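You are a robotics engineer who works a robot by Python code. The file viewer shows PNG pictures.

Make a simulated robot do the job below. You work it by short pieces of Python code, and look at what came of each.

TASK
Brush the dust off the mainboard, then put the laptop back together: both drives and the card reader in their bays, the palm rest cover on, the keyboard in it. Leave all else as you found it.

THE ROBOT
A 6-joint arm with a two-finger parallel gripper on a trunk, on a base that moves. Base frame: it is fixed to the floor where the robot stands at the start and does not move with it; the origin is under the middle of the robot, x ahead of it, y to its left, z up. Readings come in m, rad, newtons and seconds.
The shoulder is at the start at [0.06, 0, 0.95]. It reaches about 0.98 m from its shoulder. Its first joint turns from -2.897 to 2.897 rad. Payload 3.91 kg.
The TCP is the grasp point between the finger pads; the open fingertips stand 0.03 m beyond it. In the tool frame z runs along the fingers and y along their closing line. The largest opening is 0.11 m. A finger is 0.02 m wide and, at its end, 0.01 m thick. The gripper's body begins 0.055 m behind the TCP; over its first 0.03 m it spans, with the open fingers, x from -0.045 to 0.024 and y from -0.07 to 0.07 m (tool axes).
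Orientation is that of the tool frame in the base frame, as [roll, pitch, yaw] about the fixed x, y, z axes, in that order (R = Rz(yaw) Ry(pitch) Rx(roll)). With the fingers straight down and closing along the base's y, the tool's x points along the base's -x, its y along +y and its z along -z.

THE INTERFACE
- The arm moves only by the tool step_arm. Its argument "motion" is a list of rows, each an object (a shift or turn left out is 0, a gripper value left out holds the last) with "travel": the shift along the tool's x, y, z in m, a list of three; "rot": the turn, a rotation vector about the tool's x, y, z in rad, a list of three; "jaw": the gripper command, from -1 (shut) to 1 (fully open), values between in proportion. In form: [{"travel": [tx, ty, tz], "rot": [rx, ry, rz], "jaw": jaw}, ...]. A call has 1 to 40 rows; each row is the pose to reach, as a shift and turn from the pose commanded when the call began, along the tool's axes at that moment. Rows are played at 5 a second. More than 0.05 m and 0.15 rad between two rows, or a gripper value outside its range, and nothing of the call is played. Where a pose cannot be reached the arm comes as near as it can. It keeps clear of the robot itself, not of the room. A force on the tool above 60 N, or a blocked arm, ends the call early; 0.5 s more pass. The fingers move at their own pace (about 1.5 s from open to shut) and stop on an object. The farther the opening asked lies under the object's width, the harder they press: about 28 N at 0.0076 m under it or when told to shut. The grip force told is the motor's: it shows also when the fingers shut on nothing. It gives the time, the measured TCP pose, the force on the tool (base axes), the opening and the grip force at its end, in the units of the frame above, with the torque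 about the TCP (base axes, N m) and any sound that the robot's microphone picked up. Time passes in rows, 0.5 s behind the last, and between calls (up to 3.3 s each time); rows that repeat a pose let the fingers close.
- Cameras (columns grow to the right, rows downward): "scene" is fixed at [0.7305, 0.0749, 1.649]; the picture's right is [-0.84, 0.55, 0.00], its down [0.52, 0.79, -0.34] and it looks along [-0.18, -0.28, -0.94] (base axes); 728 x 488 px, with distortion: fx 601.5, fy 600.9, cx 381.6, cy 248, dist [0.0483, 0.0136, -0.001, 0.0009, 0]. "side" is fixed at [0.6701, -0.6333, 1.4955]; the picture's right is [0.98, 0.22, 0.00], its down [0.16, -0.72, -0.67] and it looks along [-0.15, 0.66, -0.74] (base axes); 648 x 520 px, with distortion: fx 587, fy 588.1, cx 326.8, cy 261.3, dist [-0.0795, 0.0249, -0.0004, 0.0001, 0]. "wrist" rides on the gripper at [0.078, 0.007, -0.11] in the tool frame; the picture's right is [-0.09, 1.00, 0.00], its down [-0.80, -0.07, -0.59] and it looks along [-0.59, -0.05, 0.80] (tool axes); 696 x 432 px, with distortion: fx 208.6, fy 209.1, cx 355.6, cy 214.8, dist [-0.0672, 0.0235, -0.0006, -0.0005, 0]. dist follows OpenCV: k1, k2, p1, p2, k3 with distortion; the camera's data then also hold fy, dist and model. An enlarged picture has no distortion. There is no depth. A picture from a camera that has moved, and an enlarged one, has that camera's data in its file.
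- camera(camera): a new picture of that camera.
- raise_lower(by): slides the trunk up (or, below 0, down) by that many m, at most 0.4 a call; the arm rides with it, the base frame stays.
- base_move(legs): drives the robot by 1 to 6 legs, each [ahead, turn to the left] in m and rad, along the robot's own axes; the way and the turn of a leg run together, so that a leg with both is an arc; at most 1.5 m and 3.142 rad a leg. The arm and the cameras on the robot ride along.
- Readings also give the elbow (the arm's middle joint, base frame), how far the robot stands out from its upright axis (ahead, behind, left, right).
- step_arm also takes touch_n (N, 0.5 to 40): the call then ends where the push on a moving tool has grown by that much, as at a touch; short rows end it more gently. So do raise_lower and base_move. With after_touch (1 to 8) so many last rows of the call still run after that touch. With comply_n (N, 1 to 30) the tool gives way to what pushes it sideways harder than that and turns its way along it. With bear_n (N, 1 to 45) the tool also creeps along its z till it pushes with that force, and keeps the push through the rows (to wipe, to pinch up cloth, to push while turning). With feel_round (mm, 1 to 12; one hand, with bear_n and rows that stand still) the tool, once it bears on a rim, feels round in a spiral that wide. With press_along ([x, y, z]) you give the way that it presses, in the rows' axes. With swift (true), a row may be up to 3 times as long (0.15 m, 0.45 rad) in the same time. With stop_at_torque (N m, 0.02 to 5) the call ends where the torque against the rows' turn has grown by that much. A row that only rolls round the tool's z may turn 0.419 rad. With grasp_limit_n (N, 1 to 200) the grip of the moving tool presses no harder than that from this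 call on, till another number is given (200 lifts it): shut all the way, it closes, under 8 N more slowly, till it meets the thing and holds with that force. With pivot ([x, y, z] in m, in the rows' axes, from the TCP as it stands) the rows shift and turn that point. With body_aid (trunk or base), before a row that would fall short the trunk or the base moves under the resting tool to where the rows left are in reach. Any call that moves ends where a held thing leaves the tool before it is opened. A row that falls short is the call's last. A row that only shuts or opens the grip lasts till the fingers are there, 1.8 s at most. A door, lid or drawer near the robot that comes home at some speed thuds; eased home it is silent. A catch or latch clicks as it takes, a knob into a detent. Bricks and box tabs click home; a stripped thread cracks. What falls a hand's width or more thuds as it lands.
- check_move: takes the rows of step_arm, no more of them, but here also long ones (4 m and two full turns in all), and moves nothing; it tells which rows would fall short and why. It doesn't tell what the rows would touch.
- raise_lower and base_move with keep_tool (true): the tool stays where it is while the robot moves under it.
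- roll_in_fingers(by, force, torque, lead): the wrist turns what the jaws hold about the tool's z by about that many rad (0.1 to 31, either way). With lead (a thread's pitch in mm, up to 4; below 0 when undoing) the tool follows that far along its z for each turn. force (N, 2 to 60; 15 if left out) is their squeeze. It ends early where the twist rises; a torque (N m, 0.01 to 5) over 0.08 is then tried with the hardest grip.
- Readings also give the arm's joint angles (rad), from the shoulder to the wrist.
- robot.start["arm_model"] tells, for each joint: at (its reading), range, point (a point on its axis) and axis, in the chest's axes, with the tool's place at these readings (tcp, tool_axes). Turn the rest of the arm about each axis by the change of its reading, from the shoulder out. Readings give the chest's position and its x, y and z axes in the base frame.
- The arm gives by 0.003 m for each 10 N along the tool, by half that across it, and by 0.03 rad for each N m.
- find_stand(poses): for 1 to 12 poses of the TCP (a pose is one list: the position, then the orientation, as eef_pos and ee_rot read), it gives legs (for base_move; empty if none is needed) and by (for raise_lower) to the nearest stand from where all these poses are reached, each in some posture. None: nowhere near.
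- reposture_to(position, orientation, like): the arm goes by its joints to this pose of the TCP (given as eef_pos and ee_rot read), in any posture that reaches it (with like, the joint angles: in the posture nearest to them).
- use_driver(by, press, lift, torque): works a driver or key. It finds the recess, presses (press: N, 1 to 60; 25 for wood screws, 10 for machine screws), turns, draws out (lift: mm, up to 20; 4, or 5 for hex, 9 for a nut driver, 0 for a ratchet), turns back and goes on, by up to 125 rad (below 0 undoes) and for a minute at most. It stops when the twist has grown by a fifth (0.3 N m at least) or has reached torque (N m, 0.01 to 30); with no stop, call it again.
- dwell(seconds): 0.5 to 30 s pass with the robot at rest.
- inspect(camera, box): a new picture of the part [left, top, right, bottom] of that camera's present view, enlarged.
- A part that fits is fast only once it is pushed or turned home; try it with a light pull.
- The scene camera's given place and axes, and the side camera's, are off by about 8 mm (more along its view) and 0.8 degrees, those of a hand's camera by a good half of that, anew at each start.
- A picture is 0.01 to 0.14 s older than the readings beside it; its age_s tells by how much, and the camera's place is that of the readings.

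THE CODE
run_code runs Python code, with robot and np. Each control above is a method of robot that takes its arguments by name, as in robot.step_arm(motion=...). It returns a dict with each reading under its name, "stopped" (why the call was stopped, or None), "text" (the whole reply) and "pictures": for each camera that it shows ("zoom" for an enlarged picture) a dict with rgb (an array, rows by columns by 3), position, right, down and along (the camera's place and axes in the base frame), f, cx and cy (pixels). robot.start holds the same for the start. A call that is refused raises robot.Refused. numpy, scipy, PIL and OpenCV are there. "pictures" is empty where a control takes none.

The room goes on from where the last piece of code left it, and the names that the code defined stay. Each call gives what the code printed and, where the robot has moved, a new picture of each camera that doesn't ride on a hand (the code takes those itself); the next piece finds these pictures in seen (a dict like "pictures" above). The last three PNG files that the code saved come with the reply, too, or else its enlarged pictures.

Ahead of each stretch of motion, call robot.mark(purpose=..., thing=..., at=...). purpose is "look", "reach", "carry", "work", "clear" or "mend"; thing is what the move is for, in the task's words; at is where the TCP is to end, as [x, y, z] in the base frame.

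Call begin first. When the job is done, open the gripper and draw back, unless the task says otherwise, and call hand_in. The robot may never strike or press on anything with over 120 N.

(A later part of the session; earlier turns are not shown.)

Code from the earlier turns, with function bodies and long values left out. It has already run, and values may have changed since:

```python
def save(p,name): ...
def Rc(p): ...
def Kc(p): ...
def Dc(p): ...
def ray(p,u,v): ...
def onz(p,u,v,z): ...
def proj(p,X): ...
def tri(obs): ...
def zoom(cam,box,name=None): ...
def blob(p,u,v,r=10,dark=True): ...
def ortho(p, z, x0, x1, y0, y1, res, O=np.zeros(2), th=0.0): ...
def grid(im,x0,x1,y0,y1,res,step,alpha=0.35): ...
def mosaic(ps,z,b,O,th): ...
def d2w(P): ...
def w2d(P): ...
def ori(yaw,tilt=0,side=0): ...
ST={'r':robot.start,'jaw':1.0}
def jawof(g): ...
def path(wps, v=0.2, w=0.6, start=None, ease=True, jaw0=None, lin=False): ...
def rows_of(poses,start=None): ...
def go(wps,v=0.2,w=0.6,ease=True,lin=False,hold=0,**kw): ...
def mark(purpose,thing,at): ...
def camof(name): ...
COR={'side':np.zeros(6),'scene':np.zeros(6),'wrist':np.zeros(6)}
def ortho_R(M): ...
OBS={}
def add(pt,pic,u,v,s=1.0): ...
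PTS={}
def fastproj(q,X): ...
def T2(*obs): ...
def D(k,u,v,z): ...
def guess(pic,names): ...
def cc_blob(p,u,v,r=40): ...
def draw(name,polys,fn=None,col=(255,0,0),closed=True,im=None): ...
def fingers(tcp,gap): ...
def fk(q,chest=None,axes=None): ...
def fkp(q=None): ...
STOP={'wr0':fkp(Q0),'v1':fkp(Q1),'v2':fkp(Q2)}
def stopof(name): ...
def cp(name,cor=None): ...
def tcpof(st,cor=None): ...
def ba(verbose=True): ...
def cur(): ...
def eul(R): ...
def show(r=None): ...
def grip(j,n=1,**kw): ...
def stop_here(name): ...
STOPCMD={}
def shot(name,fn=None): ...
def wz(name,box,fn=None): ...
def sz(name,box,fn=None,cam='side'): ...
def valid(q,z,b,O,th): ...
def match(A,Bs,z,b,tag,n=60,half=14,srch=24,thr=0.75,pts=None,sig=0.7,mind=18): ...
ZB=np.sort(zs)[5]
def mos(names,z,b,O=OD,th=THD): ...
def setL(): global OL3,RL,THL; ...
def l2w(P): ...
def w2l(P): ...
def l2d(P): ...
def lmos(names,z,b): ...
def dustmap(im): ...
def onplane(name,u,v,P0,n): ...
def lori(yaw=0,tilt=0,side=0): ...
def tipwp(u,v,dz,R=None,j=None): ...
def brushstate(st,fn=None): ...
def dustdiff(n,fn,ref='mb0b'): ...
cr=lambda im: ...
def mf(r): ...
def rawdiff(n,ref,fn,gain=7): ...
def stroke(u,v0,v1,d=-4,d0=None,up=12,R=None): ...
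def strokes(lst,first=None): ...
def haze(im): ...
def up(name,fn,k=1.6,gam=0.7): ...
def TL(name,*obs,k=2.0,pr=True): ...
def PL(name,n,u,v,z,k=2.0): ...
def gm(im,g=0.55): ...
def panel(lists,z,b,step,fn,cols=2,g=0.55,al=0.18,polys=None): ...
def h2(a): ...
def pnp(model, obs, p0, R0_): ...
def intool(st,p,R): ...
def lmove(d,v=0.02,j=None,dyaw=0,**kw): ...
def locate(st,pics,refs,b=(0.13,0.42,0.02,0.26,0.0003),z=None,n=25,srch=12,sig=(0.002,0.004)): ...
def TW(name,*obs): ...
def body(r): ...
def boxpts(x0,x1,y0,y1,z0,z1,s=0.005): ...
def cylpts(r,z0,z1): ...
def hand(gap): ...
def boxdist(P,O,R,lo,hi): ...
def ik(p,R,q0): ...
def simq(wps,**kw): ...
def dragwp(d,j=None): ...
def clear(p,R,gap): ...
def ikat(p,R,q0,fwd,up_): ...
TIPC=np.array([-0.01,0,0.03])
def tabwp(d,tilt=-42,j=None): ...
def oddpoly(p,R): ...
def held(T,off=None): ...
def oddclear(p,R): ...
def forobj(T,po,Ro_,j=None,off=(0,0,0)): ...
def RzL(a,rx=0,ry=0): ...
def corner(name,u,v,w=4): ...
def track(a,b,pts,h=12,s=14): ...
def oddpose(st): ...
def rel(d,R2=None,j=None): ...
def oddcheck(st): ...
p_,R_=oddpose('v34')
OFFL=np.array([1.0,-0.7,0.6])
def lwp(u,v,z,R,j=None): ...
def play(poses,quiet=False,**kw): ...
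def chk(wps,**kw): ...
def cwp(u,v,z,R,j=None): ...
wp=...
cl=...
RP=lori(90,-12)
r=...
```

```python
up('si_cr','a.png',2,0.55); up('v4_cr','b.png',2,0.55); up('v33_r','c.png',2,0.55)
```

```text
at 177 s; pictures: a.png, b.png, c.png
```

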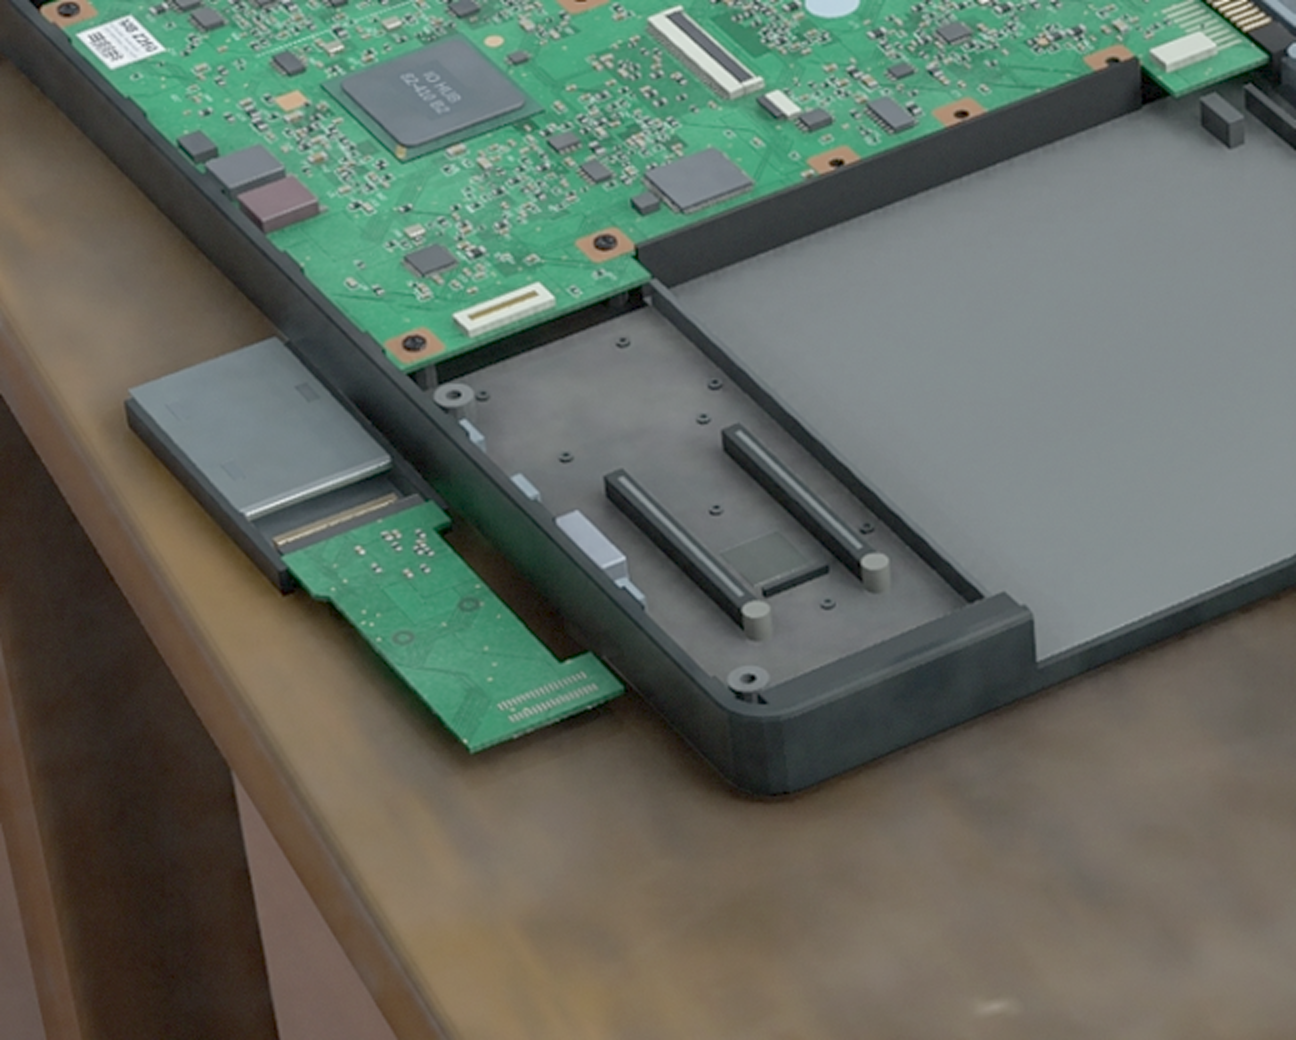

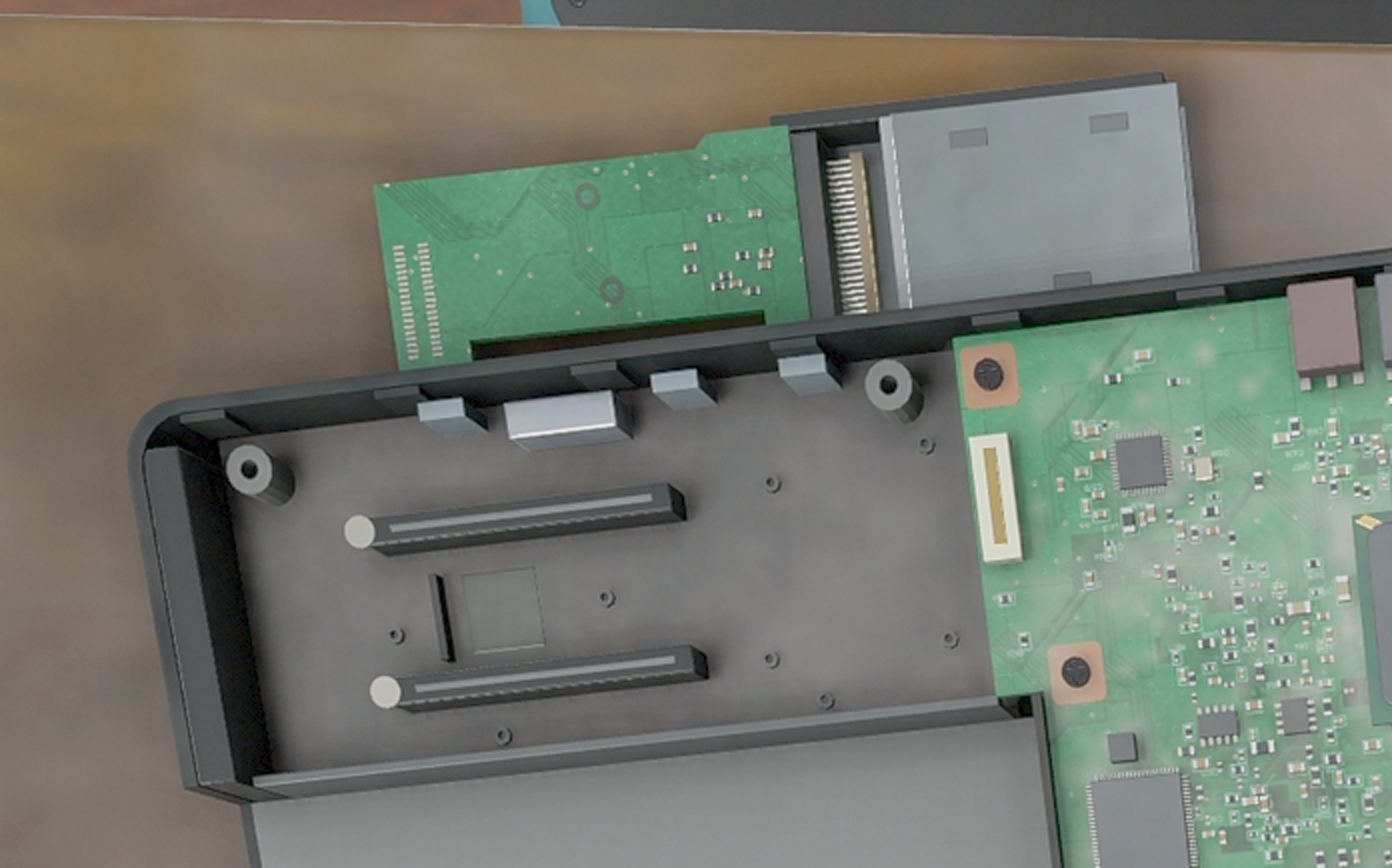

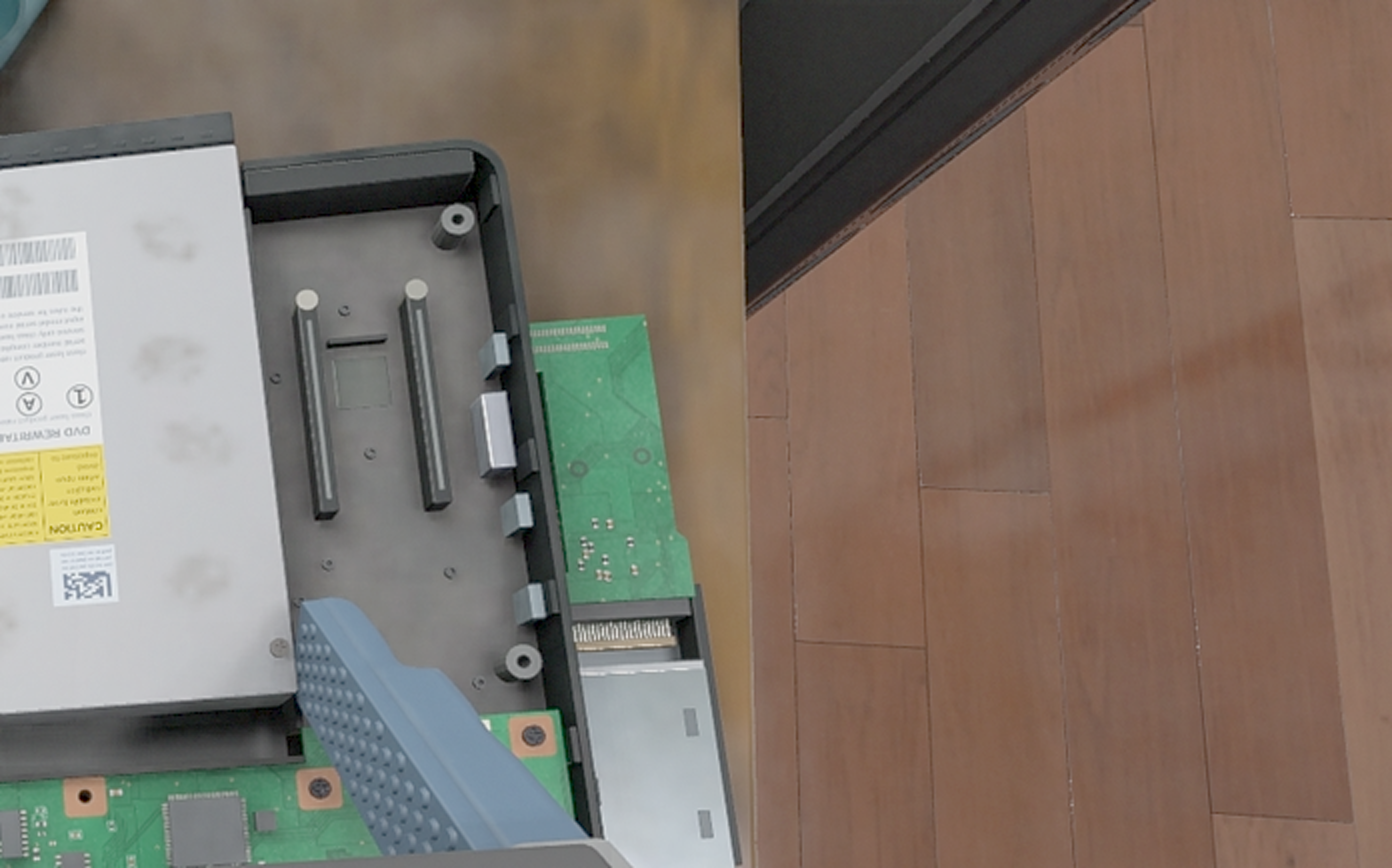

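```python
CR={}
for n,ob in [('pcbFR',[('si_cr',471,749),('v4_cr',374,186),('v33_r',645,315)]),('ring1',[('si_cr',402,637),('v4_cr',588,196),('v33_r',642,456)]),('ring2',[('si_cr',468,604),('v4_cr',612,291),('v33_r',578,468)]),
  ('pcbFL',[('si_cr',281,557),('v4_cr',788,126),('v33_r',693,597)]),('cageFR',[('si_cr',246,516),('v4_cr',880,116),('v33_r',703,660)]),('cageFL',[('si_cr',130,388),('v4_cr',1176,83)]),
  ('railFR',[('si_cr',281,570),('v4_cr',772,117),('v33_r',702,585)]),('railFL',[('si_cr',125,401),('v4_cr',1163,72)]),
  ('postF',[('si_cr',756,611),('v4_cr',359,531),('v33_r',415,289)]),('postR',[('si_cr',875,563),('v4_cr',385,691),('v33_r',307,299)]),
  ('railF_L',[('si_cr',604,477),('v4_cr',669,483),('v33_r',444,501)]),('railR_L',[('si_cr',722,431),('v4_cr',692,645),('v33_r',333,511)]),
  ('bossL',[('si_cr',454,394),('v4_cr',888,383),('v33_r',523,662)]),('bossR',[('si_cr',748,678),('v4_cr',248,468),('v33_r',456,218)]),
  ('dot1',[('si_cr',566,457),('v4_cr',772,484),('v33_r',450,573)]),('dot2',[('si_cr',716,510),('v4_cr',607,598),('v33_r',370,454)]),
  ('sockF',[('si_cr',452,315),('v4_cr',1007,432)]),('sockR',[('si_cr',554,297),('v4_cr',983,562)]),('port',[('si_cr',624,556),('v4_cr',510,440),('v33_r',482,395)]),('blockR',[('si_cr',1000,592),('v4_cr',230,783)])]:
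    CR[n]=TL(n,*ob)
bc=(0.205,0.395,-0.05,0.065,0.00028)
panel([['v4_cr'],['si_cr'],['v6_a'],['v9_a'],['v10_a'],['v32_r']],0.7572,bc,0.01,'a.png')
```

```text
pcbFR      L [345.8 -35.  757.4] D [504.3  28.4 757.4] err [0.3 0.1 0.3]
ring1      L [311.7 -29.3 757.7] D [469.8  29.3 757.7] err [0. 0. 0.]
ring2      L [310.1 -15.2 757.7] D [466.3  43.1 757.7] err [0.1 0.  0.1]
pcbFL      L [278.6 -35.4 757.5] D [437.8  18.7 757.5] err [0.  0.2 0.2]
cageFR     L [264.2 -34.9 757.6] D [423.5  17.2 757.6] err [0.2 0.3 0. ]
cageFL     L [217.8 -33.9 758. ] D [377.4  11.9 758. ] err [0.2 0.2]
railFR     L [281.2 -37.3 757.2] D [440.7  17.2 757.2] err [0.4 0.1 0.4]
railFL     L [219.8 -36.1 757.2] D [379.7  10.  757.2] err [0.2 0.2]
postF      L [351.4  19.5 766.3] D [502.4  83.1 766.3] err [0.1 0.2 0.2]
postR      L [351.5  43.4 766.3] D [499.2 106.8 766.3] err [0.1 0.1 0. ]
railF_L    L [301.6  18.2 765.6] D [453.2  75.  765.6] err [0.3 0.6 0.9]
railR_L    L [301.6  42.2 765.7] D [449.9  98.8 765.7] err [0.1 0.5 0.6]
bossL      L [265.    7.9 766.6] D [418.4  59.8 766.6] err [0.2 0.3 0.2]
bossR      L [367.3   8.6 766.5] D [519.6  74.5 766.5] err [0.  0.3 0.3]
dot1       L [287.   17.9 761.7] D [438.9  72.7 761.7] err [0.1 0.1 0.1]
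dot2       L [316.1  31.7 761.6] D [465.7  90.4 761.6] err [0.1 0.1 0.1]
sockF      L [247.   18.  769.3] D [399.2  67.3 769.3] err [0.1 0.1]
sockR      L [253.   35.9 769.4] D [402.7  85.8 769.4] err [0.1 0.1]
port       L [324.8   8.8 766.6] D [477.6  68.9 766.6] err [0.1 0.3 0.2]
blockR     L [375.9  55.  770. ] D [521.8 121.7 770. ] err [0.7 0.7]
at 177 s; pictures: a.png
```

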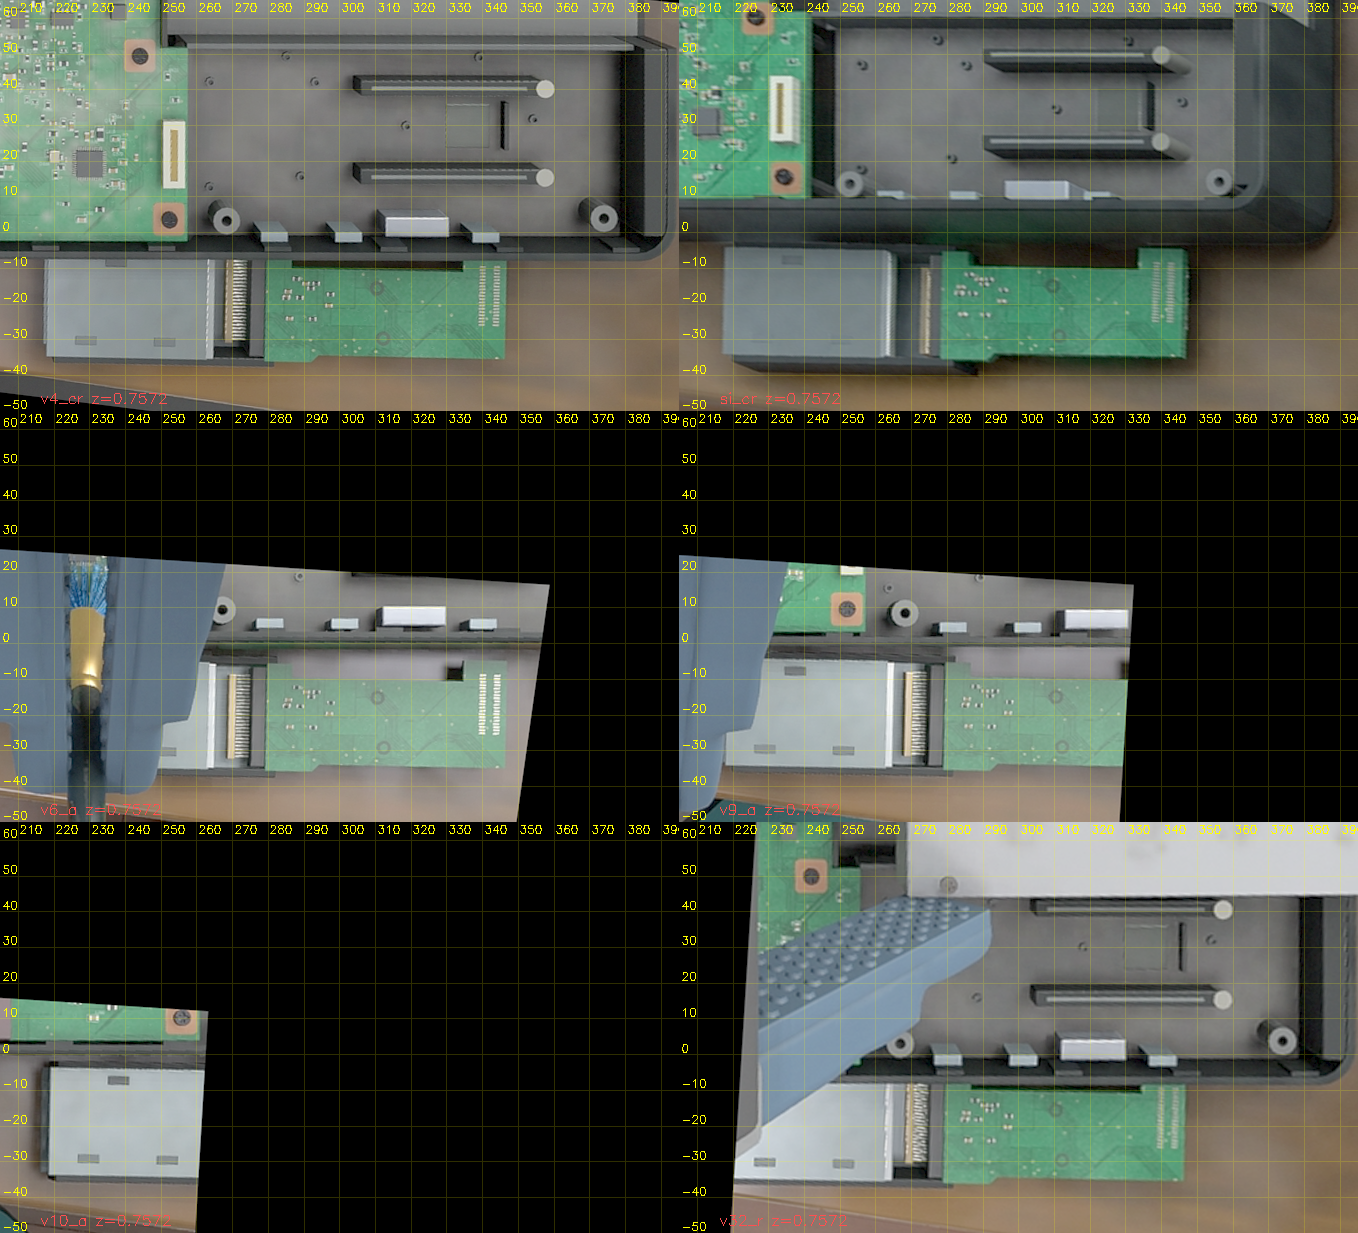

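```python
wp=[cwp(390,122,768,RP),cwp(385,118,795,lori(90,-14)),cwp(300,60,815,lori(90,-16),jawof(0.044))]
print(simq(wp,v=0.1).round(2))
if chk(wp):
    mark('clear','optical drive',wp[-1][0])
    go(wp,v=[0.03,0.08,0.12])
    mark('reach','card reader',l2d([0.204,-0.043,0.783]))
    body(robot.base_move(legs=[[-0.15,0.0]],keep_tool=True))
    shot('v38','a.png'); wz('v38_a',[215,40,555,250],'b.png'); sz('si_38',[200,60,350,180],'c.png')
```

```text
[[-0.04  0.75  0.    2.41 -1.08  0.21  0.08  0.  ]
 [-0.09  0.68  0.    2.42 -0.81  0.28 -0.14  0.  ]
 [-0.19  0.65  0.    2.41 -0.67  0.32 -0.19  0.  ]
 [-0.32  0.64  0.    2.39 -0.52  0.37 -0.21  0.  ]
 [-0.38  0.65  0.    2.37 -0.46  0.39 -0.21  0.  ]
 [-0.38  0.65  0.    2.37 -0.46  0.39 -0.21  0.  ]]
every row is in reach
t 179.9 cmd [0.4462 0.1169 0.846 ] [ 97.9 -16.    0. ] | fk [0.4456 0.1169 0.8475] [ 98.1 -15.7  -0.2] | read [0.444  0.1174 0.8472] 
   F [0.2 1.2 0.8] T [-0.02  0.02  0.  ] gap 0.0488 grip 0.0 q [-0.384, 0.642, 0.0, 2.37, -0.468, 0.384, -0.204] stop: None []
t 183.5 cmd [0.4436 0.1181 0.8487] [ 97.8 -15.7  -0.1] | fk [0.4436 0.1181 0.8487] [ 97.8 -15.7  -0.1] | read [0.4449 0.1185 0.8475] 
   F [ 0.2 -0.3 -0.3] T [-0.01 -0.02 -0.02] gap 0.0441 grip 0.0 q [-0.269, 0.785, 0.0, 1.925, -0.318, 0.653, -0.496] stop: None []
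   base D [ 0.829 -0.232] heading 38.1 chest [0.2889, -0.1508, 1.1102] [-0.535, 0.075]
at 184 s; pictures: scene, side, a.png, b.png, c.png
```

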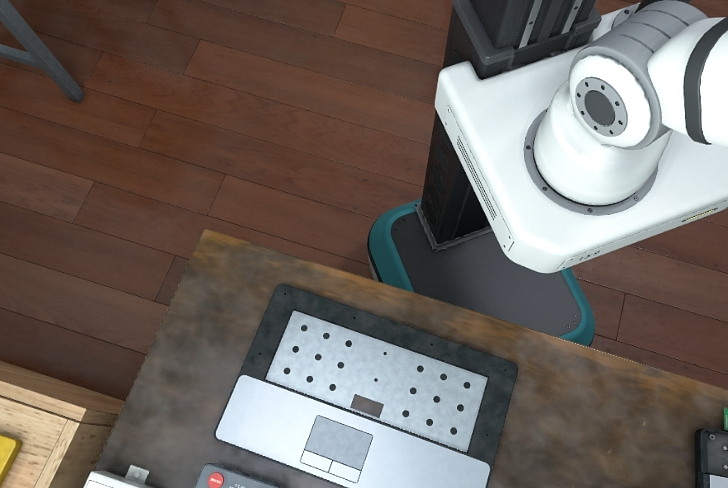

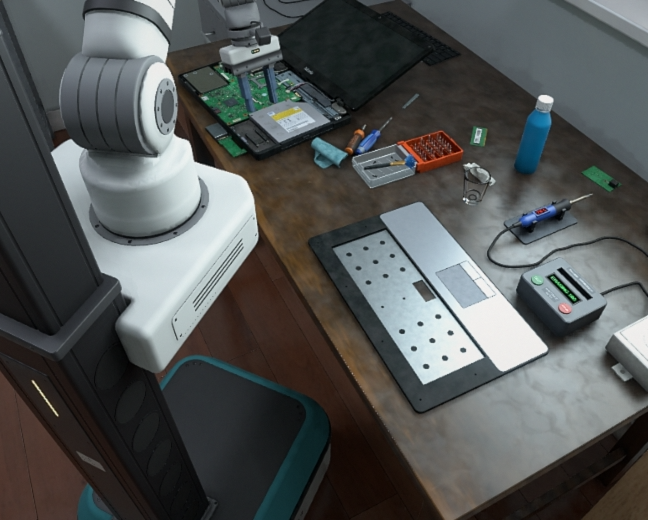

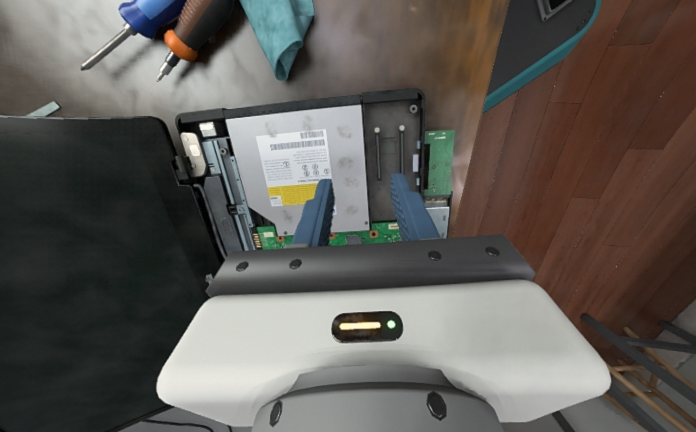

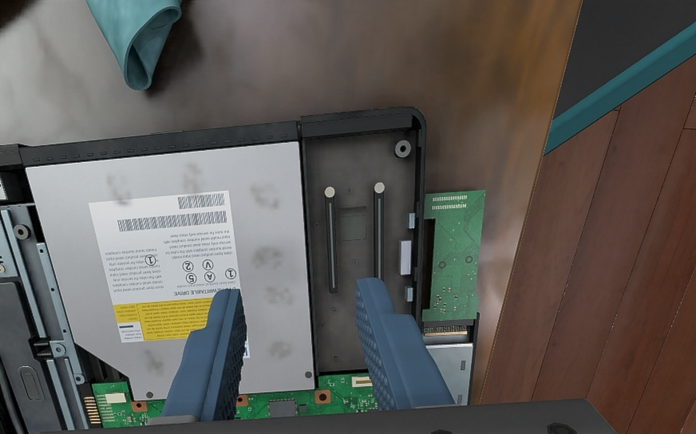

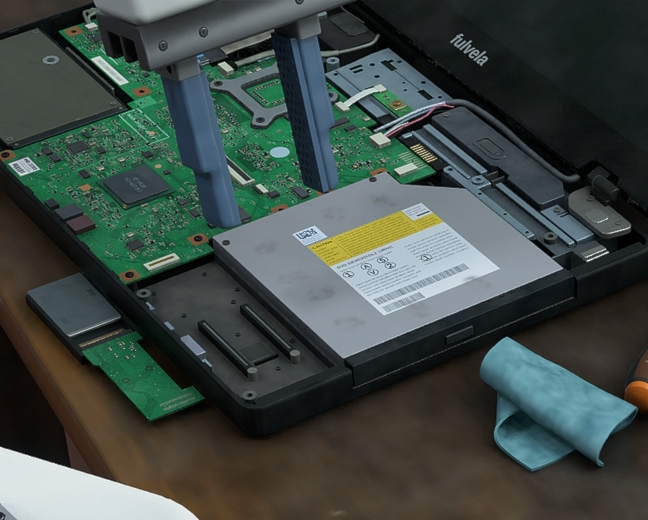

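```python
wz('v38_b',[340,90,480,245])
REF=['v12_t10','v12_t11','v12_odd','v22_mb2','v4_t10','v4_t00','v4_cr','v32_r','v33_r']
def loc_front(st,pics):
    o=[]
    for A in pics:
        o+=match(A,REF,ZB+0.0003,(0.26,0.42,0.035,0.13,0.0003),'m',n=14,half=14,srch=18,thr=0.72,mind=20)
        o+=match(A,REF,0.7662,(0.41,0.54,0.052,0.118,0.0003),'m',n=8,half=14,srch=18,thr=0.75,mind=25)
    print(len(o)); t,Rt=locate(st,[],[],sig=(0.004,0.004)); d=(w2l(t)-w2l(cur()[0]))*1000; print('true-cmd',d.round(1),'true-fk',((w2l(t)-w2l(STOP[st][0]))*1000).round(1)); return d
OFFL=loc_front('v38',['v38_b'])
RC=lori(90,0)
wp=[lwp(225,-30,825,lori(90,-5)),lwp(203,-49,797,RC)]
print(simq(wp).round(2))
if chk(wp+[lwp(203,-49,783,RC),lwp(228,-66,783,RC)]):
    go(wp,v=[0.12,0.07]); shot('v39','a.png'); wz('v39_a',[200,60,440,245],'b.png'); sz('si_39',[170,75,278,161],'c.png')
```

```text
61
v38 matches 0 corr [ 1.9 -2.9 -0.7] [-0.03  0.01 -0.05] tcp L [301.4  61.4 848. ] [ 97.8  -15.69  -0.09]
true-cmd [ 3.4 -0.9 -0.7] true-fk [ 3.4 -0.9 -0.7]
[[-0.32  0.77  0.    1.96 -0.27  0.6  -0.48  0.  ]
 [-0.44  0.78  0.    2.   -0.15  0.47 -0.46  0.  ]
 [-0.5   0.83  0.    2.01 -0.03  0.31 -0.52  0.  ]
 [-0.5   0.85  0.    2.01 -0.    0.29 -0.53  0.  ]]
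every row is in reach
t 186.2 cmd [ 0.3613 -0.0047  0.7977] [97.9  0.   0. ] | fk [ 0.363  -0.0044  0.7981] [97.7 -0.3 -0.1] | read [ 0.3631 -0.0049  0.7968] 
   F [-0.1 -0.6  0.7] T [ 0.   -0.01 -0.02] gap 0.0441 grip 0.2 q [-0.504, 0.846, 0.0, 2.009, -0.014, 0.29, -0.52] stop: None []
at 186 s; pictures: scene, side, a.png, b.png, c.png
```

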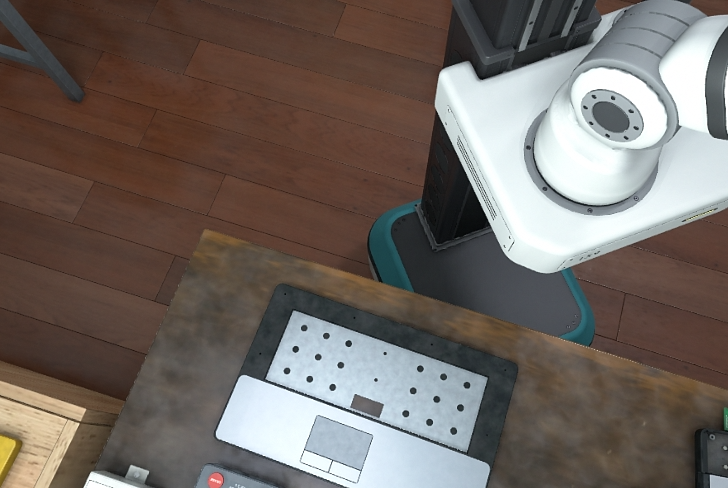

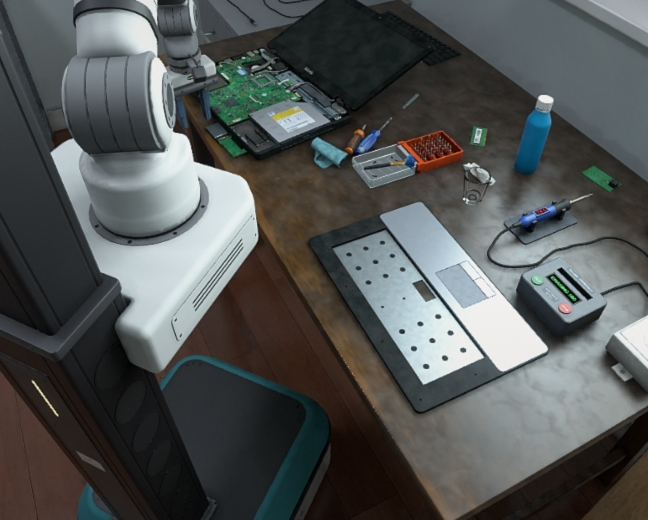

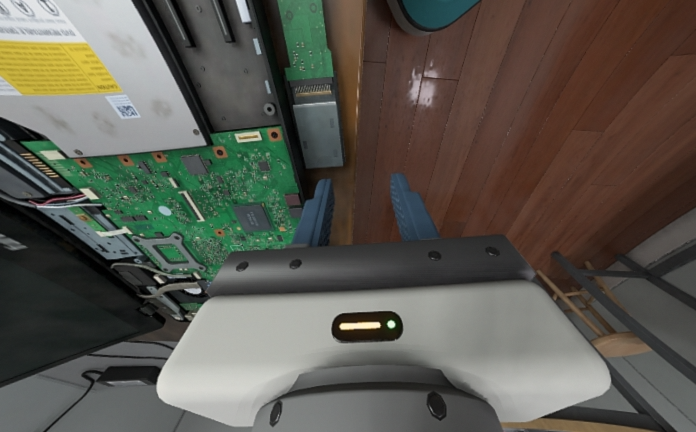

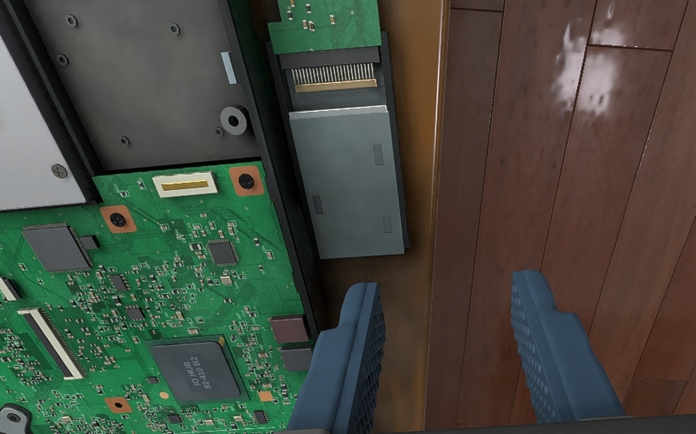

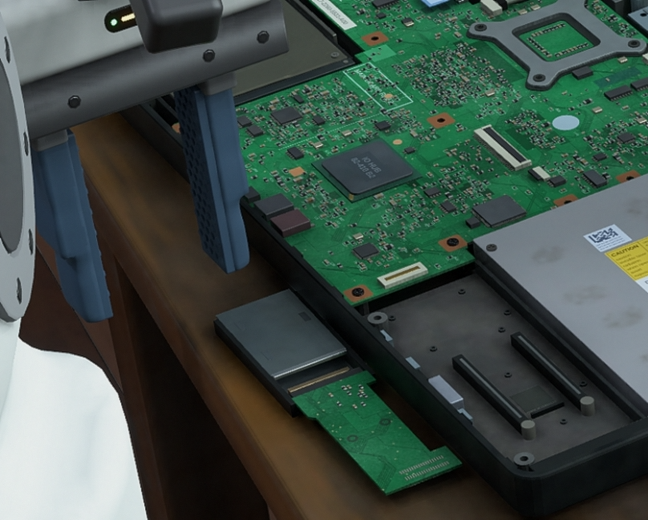

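```python
OFFL=loc_front('v39',['v39_a'])
for a in [(449,0),(428,430)]: PL('desk edge','v39_a',*a,0.7512,k=1)
for a in [(319,258),(404,254),(289,112),(387,105)]: PL('cage','v39_a',*a,0.7577,k=1)
for a in [(248,70),(322,300)]: PL('wall','v39_a',*a,0.7715,k=1)
mark('work','card reader',lwp(227,-66,783,RC)[0])
r=go([lwp(203,-49,786,RC),lwp(204,-49.5,783.2,RC),lwp(208,-51,783,RC),lwp(226,-65,783,RC)],v=[0.03,0.02,0.02,0.02],touch_n=4)
shot('v40'); wz('v40_a',[200,60,440,245],'b.png'); sz('si_40',[170,75,278,161],'c.png')
```

```text
12
v39 matches 0 corr [ 1.1 -2.1  0.4] [ 0.   -0.    0.02] tcp L [203.6 -48.8 798.5] [97.75 -0.28 -0.1 ]
true-cmd [ 4.  -0.7  0.8] true-fk [ 2.2 -0.8  0.4]
desk edge  L [287.3 -55.8 751.2] D [449.2  -0.3 751.2]
desk edge  L [124.6 -34.7 751.2] D [285.2  -1.8 751.2]
cage       L [218.7  -4.7 757.7] D [374.3  41.  757.7]
cage       L [217.6 -35.  757.7] D [377.3  10.8 757.7]
cage       L [265.   -6.4 757.7] D [420.4  45.6 757.7]
cage       L [264.3 -35.7 757.7] D [423.7  16.4 757.7]
wall       L [277.1  -2.4 771.5] D [431.8  51.2 771.5]
wall       L [209.2  -6.2 771.5] D [365.1  38.1 771.5]
t 189.0 cmd [ 0.3858 -0.0177  0.7822] [97.9  0.   0. ] | fk [ 0.386  -0.0173  0.7818] [97.7 -0.2 -0.2] | read [ 0.387  -0.0182  0.7803] 
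   F [-0.   0.8  0.8] T [-0.01  0.02  0.  ] gap 0.0441 grip 0.0 q [-0.511, 0.862, 0.0, 2.08, -0.021, 0.201, -0.506] stop: None []
at 189 s; pictures: scene, side, b.png, c.png
```

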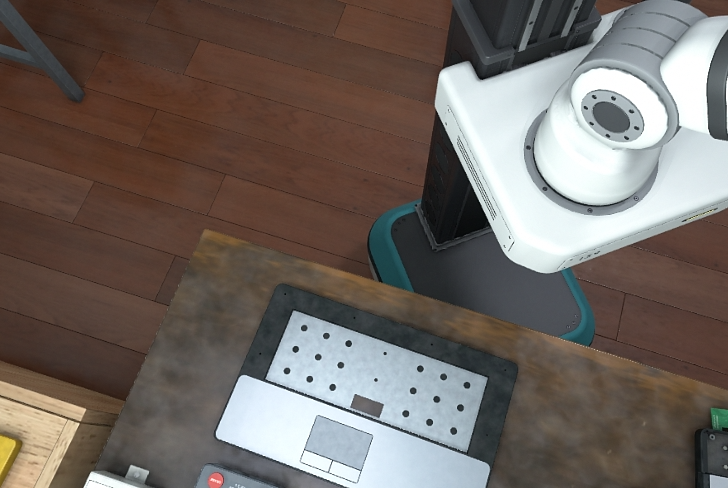

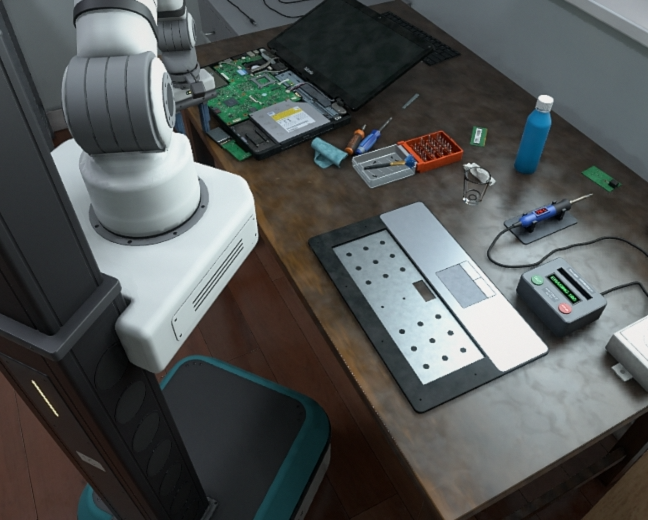

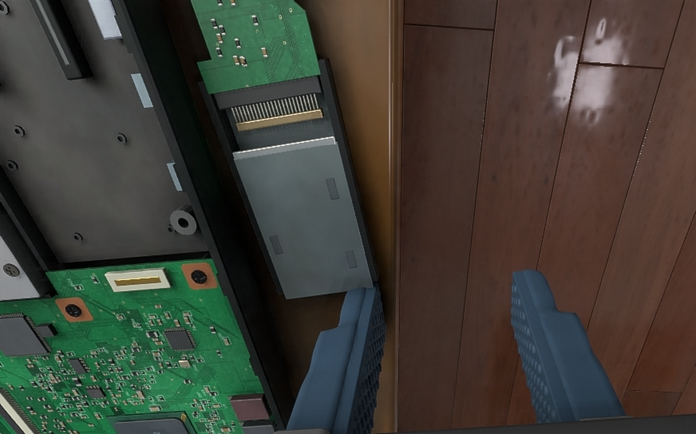

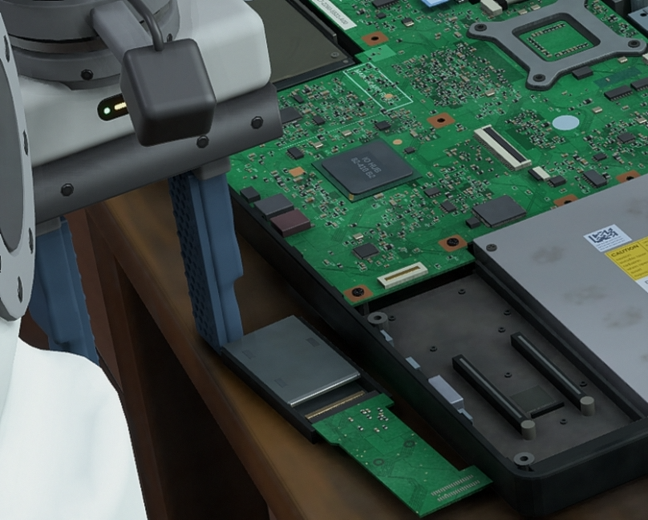

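```python
OFFL=loc_front('v40',['v40_a'])
for a in [(286,298),(233,153),(335,137),(375,285),(200,83),(328,58)]: PL('cage','v40_a',*a,0.7577,k=1)
bc=(0.205,0.395,-0.07,0.02,0.00028)
panel([['v40_a'],['si_40'],['v40_a'],['si_40'],['v39_a'],['si_39']],[0.7574,0.7574,0.7715,0.7715,0.7715,0.7515],bc,0.01,'a.png',g=0.45)
```

```text
20
v40 matches 0 corr [ 3.8  2.5 -4.2] [-0.    0.03  0.04] tcp L [223.5 -59.6 777.6] [97.78 -0.17 -0.14]
true-cmd [ 1.4  4.7 -4.6] true-fk [ 1.1  4.4 -4.2]
cage       L [234.5  -7.7 757.7] D [390.3  40.1 757.7]
cage       L [279.   -5.4 757.7] D [434.1  48.5 757.7]
cage       L [280.5 -33.7 757.7] D [439.5  20.7 757.7]
cage       L [236.6 -37.4 757.7] D [396.5  11.  757.7]
cage       L [295.6  -2.7 757.7] D [450.2  53.4 757.7]
cage       L [298.  -35.7 757.7] D [457.1  21.1 757.7]
at 189 s; pictures: a.png
```

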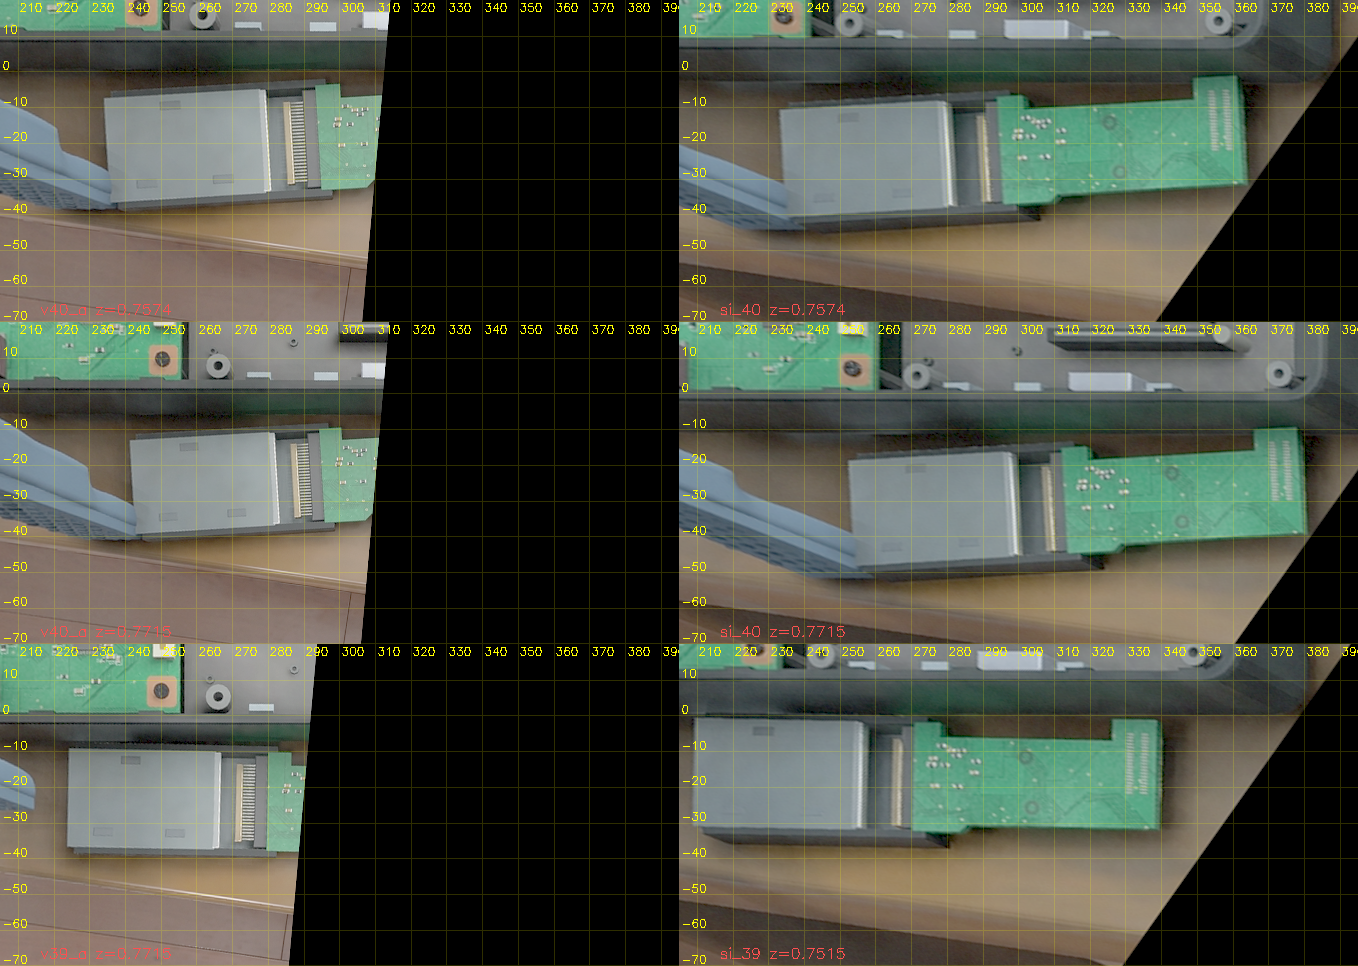

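```python
def dropobs(pred):
    for n in [n for n in OBS if pred(n)]: OBS.pop(n); PTS.pop(n,None)
def lmatch(A,Bs,z,bl,n=20,half=14,srch=14,thr=0.72,mind=20,res=0.0003,tag='m',maxdev=1.2):
    # bl: bounds in the laptop's axes (mm) for the features
    c=np.array([l2d([u/1000,v/1000,0])[:2] for u in bl[:2] for v in bl[2:]]); m=(half+srch+2)*res
    b=(c[:,0].min()-m,c[:,0].max()+m,c[:,1].min()-m,c[:,1].max()+m,res)
    before=set(OBS); o=match(A,Bs,z,b,tag+'%d'%len(OBS),n=n,half=half,srch=srch,thr=thr,mind=mind); keep=[]
    for x in o:
        L=w2l(onz(cp(A),*OBS[x[0]][A][:2],z))*1000
        if bl[0]<=L[0]<=bl[1] and bl[2]<=L[1]<=bl[3]: keep.append(x)
    if keep:
        md=np.median([x[2:4] for x in keep],0); keep=[x for x in keep if np.linalg.norm(np.array(x[2:4])-md)<maxdev+0.3*np.linalg.norm(md)]
    ks={(x[0],x[1]) for x in keep}
    for x in o:
        if (x[0],x[1]) not in ks: OBS[x[0]].pop(x[1],None)
    dropobs(lambda n: n not in before and len(OBS[n])<2)
    return keep
dropobs(lambda n: any(k.startswith(('v40','v39')) for k in OBS[n])); COR.pop('@v40'); COR.pop('@v39'); ba(False)
REFB=['v12_t10','v12_t11','v22_mb2','v4_t10','v4_cr','si_11']
def loc_front(st,pics):
    o=[]
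    for A in pics:
        o+=lmatch(A,REFB,ZB+0.0003,(115,252,7,130),n=40)
        o+=lmatch(A,['v4_cr','v32_r','v33_r','v38_b'],0.7662,(258,372,6,48),n=12,thr=0.78)
    print(len(o)); t,Rt=locate(st,[],[],sig=(0.003,0.003)); d=(w2l(t)-w2l(STOPCMD[st][0]))*1000; print('true-cmd',d.round(1),'true-fk',((w2l(t)-w2l(STOP[st][0]))*1000).round(1)); return d
loc_front('v39',['v39_a']); OFFL=loc_front('v40',['v40_a'])
bc=(0.215,0.385,-0.06,0.015,0.00025)
panel([['v40_a'],['si_40'],['v40_a'],['si_40']],[0.7572,0.7572,0.7715,0.7715],bc,0.01,'a.png',g=0.45)
```

```text
55
v39 matches 0 corr [ 1.2 -1.4  0. ] [ 0.01  0.03 -0.01] tcp L [203.2 -48.2 798.1] [97.72 -0.26 -0.08]
true-cmd [ 3.6 -0.1  0.4] true-fk [ 1.9 -0.2  0. ]
48
v40 matches 0 corr [ 1.6 -2.3 -0.4] [ 0.02  0.02 -0.  ] tcp L [225.  -64.6 781.4] [97.74 -0.17 -0.17]
true-cmd [ 3.  -0.2 -0.8] true-fk [ 2.7 -0.6 -0.4]
at 189 s; pictures: a.png
```

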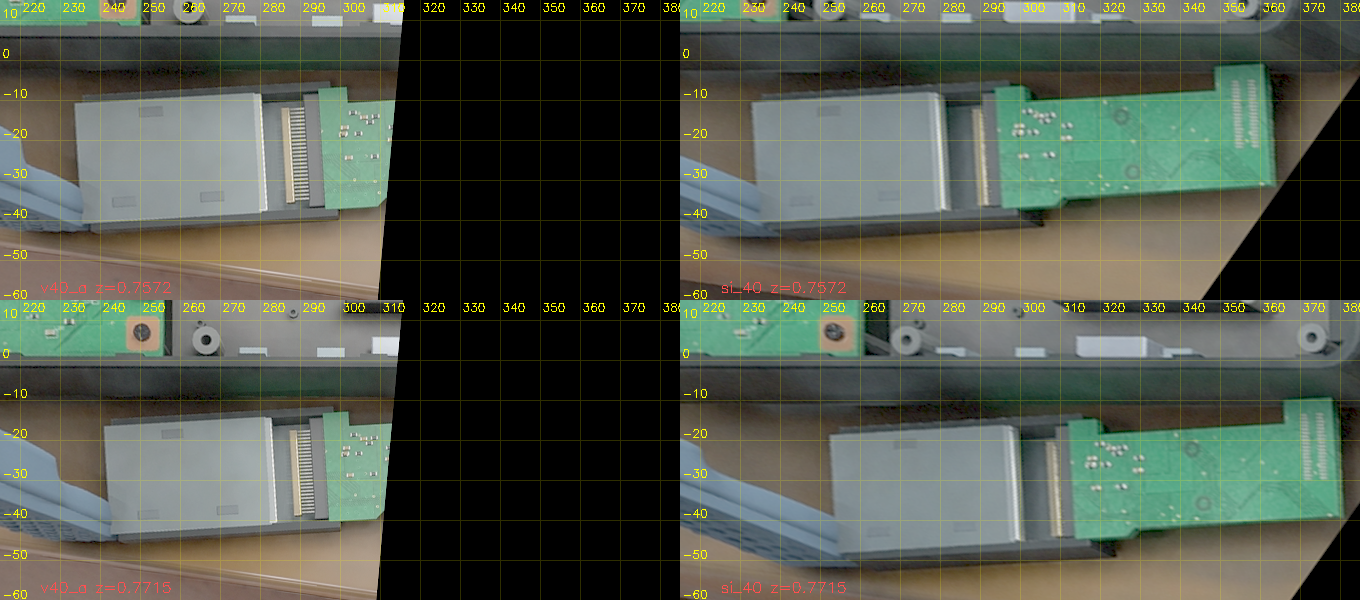

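```python
OFFL=np.array([3.0,-0.2,-0.4])
def piwp(u,v,z,yaw,g,j=None):
    R=lori(90+yaw); return (w2d(l2w((np.array([u,v,z])-OFFL)/1000)-R@np.array([0.01,-g/2000,0.03])),R,j)
J84=jawof(0.084)
wp=[piwp(228,-42,753.2,0,44,jawof(0.07)),piwp(225,-22,753.5,18,84,J84),piwp(226,-11,753.5,48,84),piwp(229,-7.4,753.2,60,84)]
wp2=[piwp(234.5,-7.4,753.2,60,84),piwp(239.5,-15.4,753.2,60,84)]
print(simq(wp+wp2,v=0.04).round(2))
if chk(wp+wp2):
    r=go(wp,v=0.04,w=0.55)
    shot('v41'); wz('v41_a',[170,60,450,245],'a.png'); sz('si_41',[170,75,278,161],'b.png')
    OFFL=loc_front('v41',['v41_a']); t,Rt=tcpof('v41'); print('Pi',w2l(t+Rt@[0.01,-0.042,0.03]),'outer',w2l(t+Rt@[0.01,-0.052,0.03]))
```

```text
[[-0.52  0.86  0.    2.06 -0.    0.22 -0.52  0.  ]
 [-0.51  0.86  0.    2.08 -0.    0.2  -0.75  0.  ]
 [-0.5   0.85  0.    2.1  -0.    0.19 -1.01  0.  ]
 [-0.46  0.85  0.    2.11 -0.    0.18 -1.28  0.  ]
 [-0.43  0.85  0.    2.12 -0.    0.17 -1.56  0.  ]
 [-0.4   0.84  0.    2.15  0.    0.15 -1.68  0.  ]
 [-0.41  0.84  0.    2.17  0.    0.14 -1.68  0.  ]
 [-0.41  0.84  0.    2.17  0.    0.14 -1.68  0.  ]]
every row is in reach
t 192.0 cmd [0.417  0.0144 0.7836] [157.9   0.    0. ] | fk [0.4175 0.0136 0.783 ] [158.    0.1   0.2] | read [0.4181 0.0133 0.7823] 
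   F [-0.2  0.1  0.5] T [ 0.04 -0.    0.  ] gap 0.084 grip 0.1 q [-0.412, 0.848, 0.0, 2.126, 0.012, 0.171, -1.689] stop: None []
108
v41 matches 0 corr [ 1.7 -0.9  0.8] [ 0.01  0.05 -0.05] tcp L [259.7 -37.2 783.8] [157.94   0.19   0.16]
true-cmd [ 2.3 -0.3  0.2] true-fk [1.9 0.5 0.8]
Pi [ 0.2283 -0.0077  0.7537] outer [ 0.2196 -0.0027  0.7536]
at 192 s; pictures: scene, side, a.png, b.png
```

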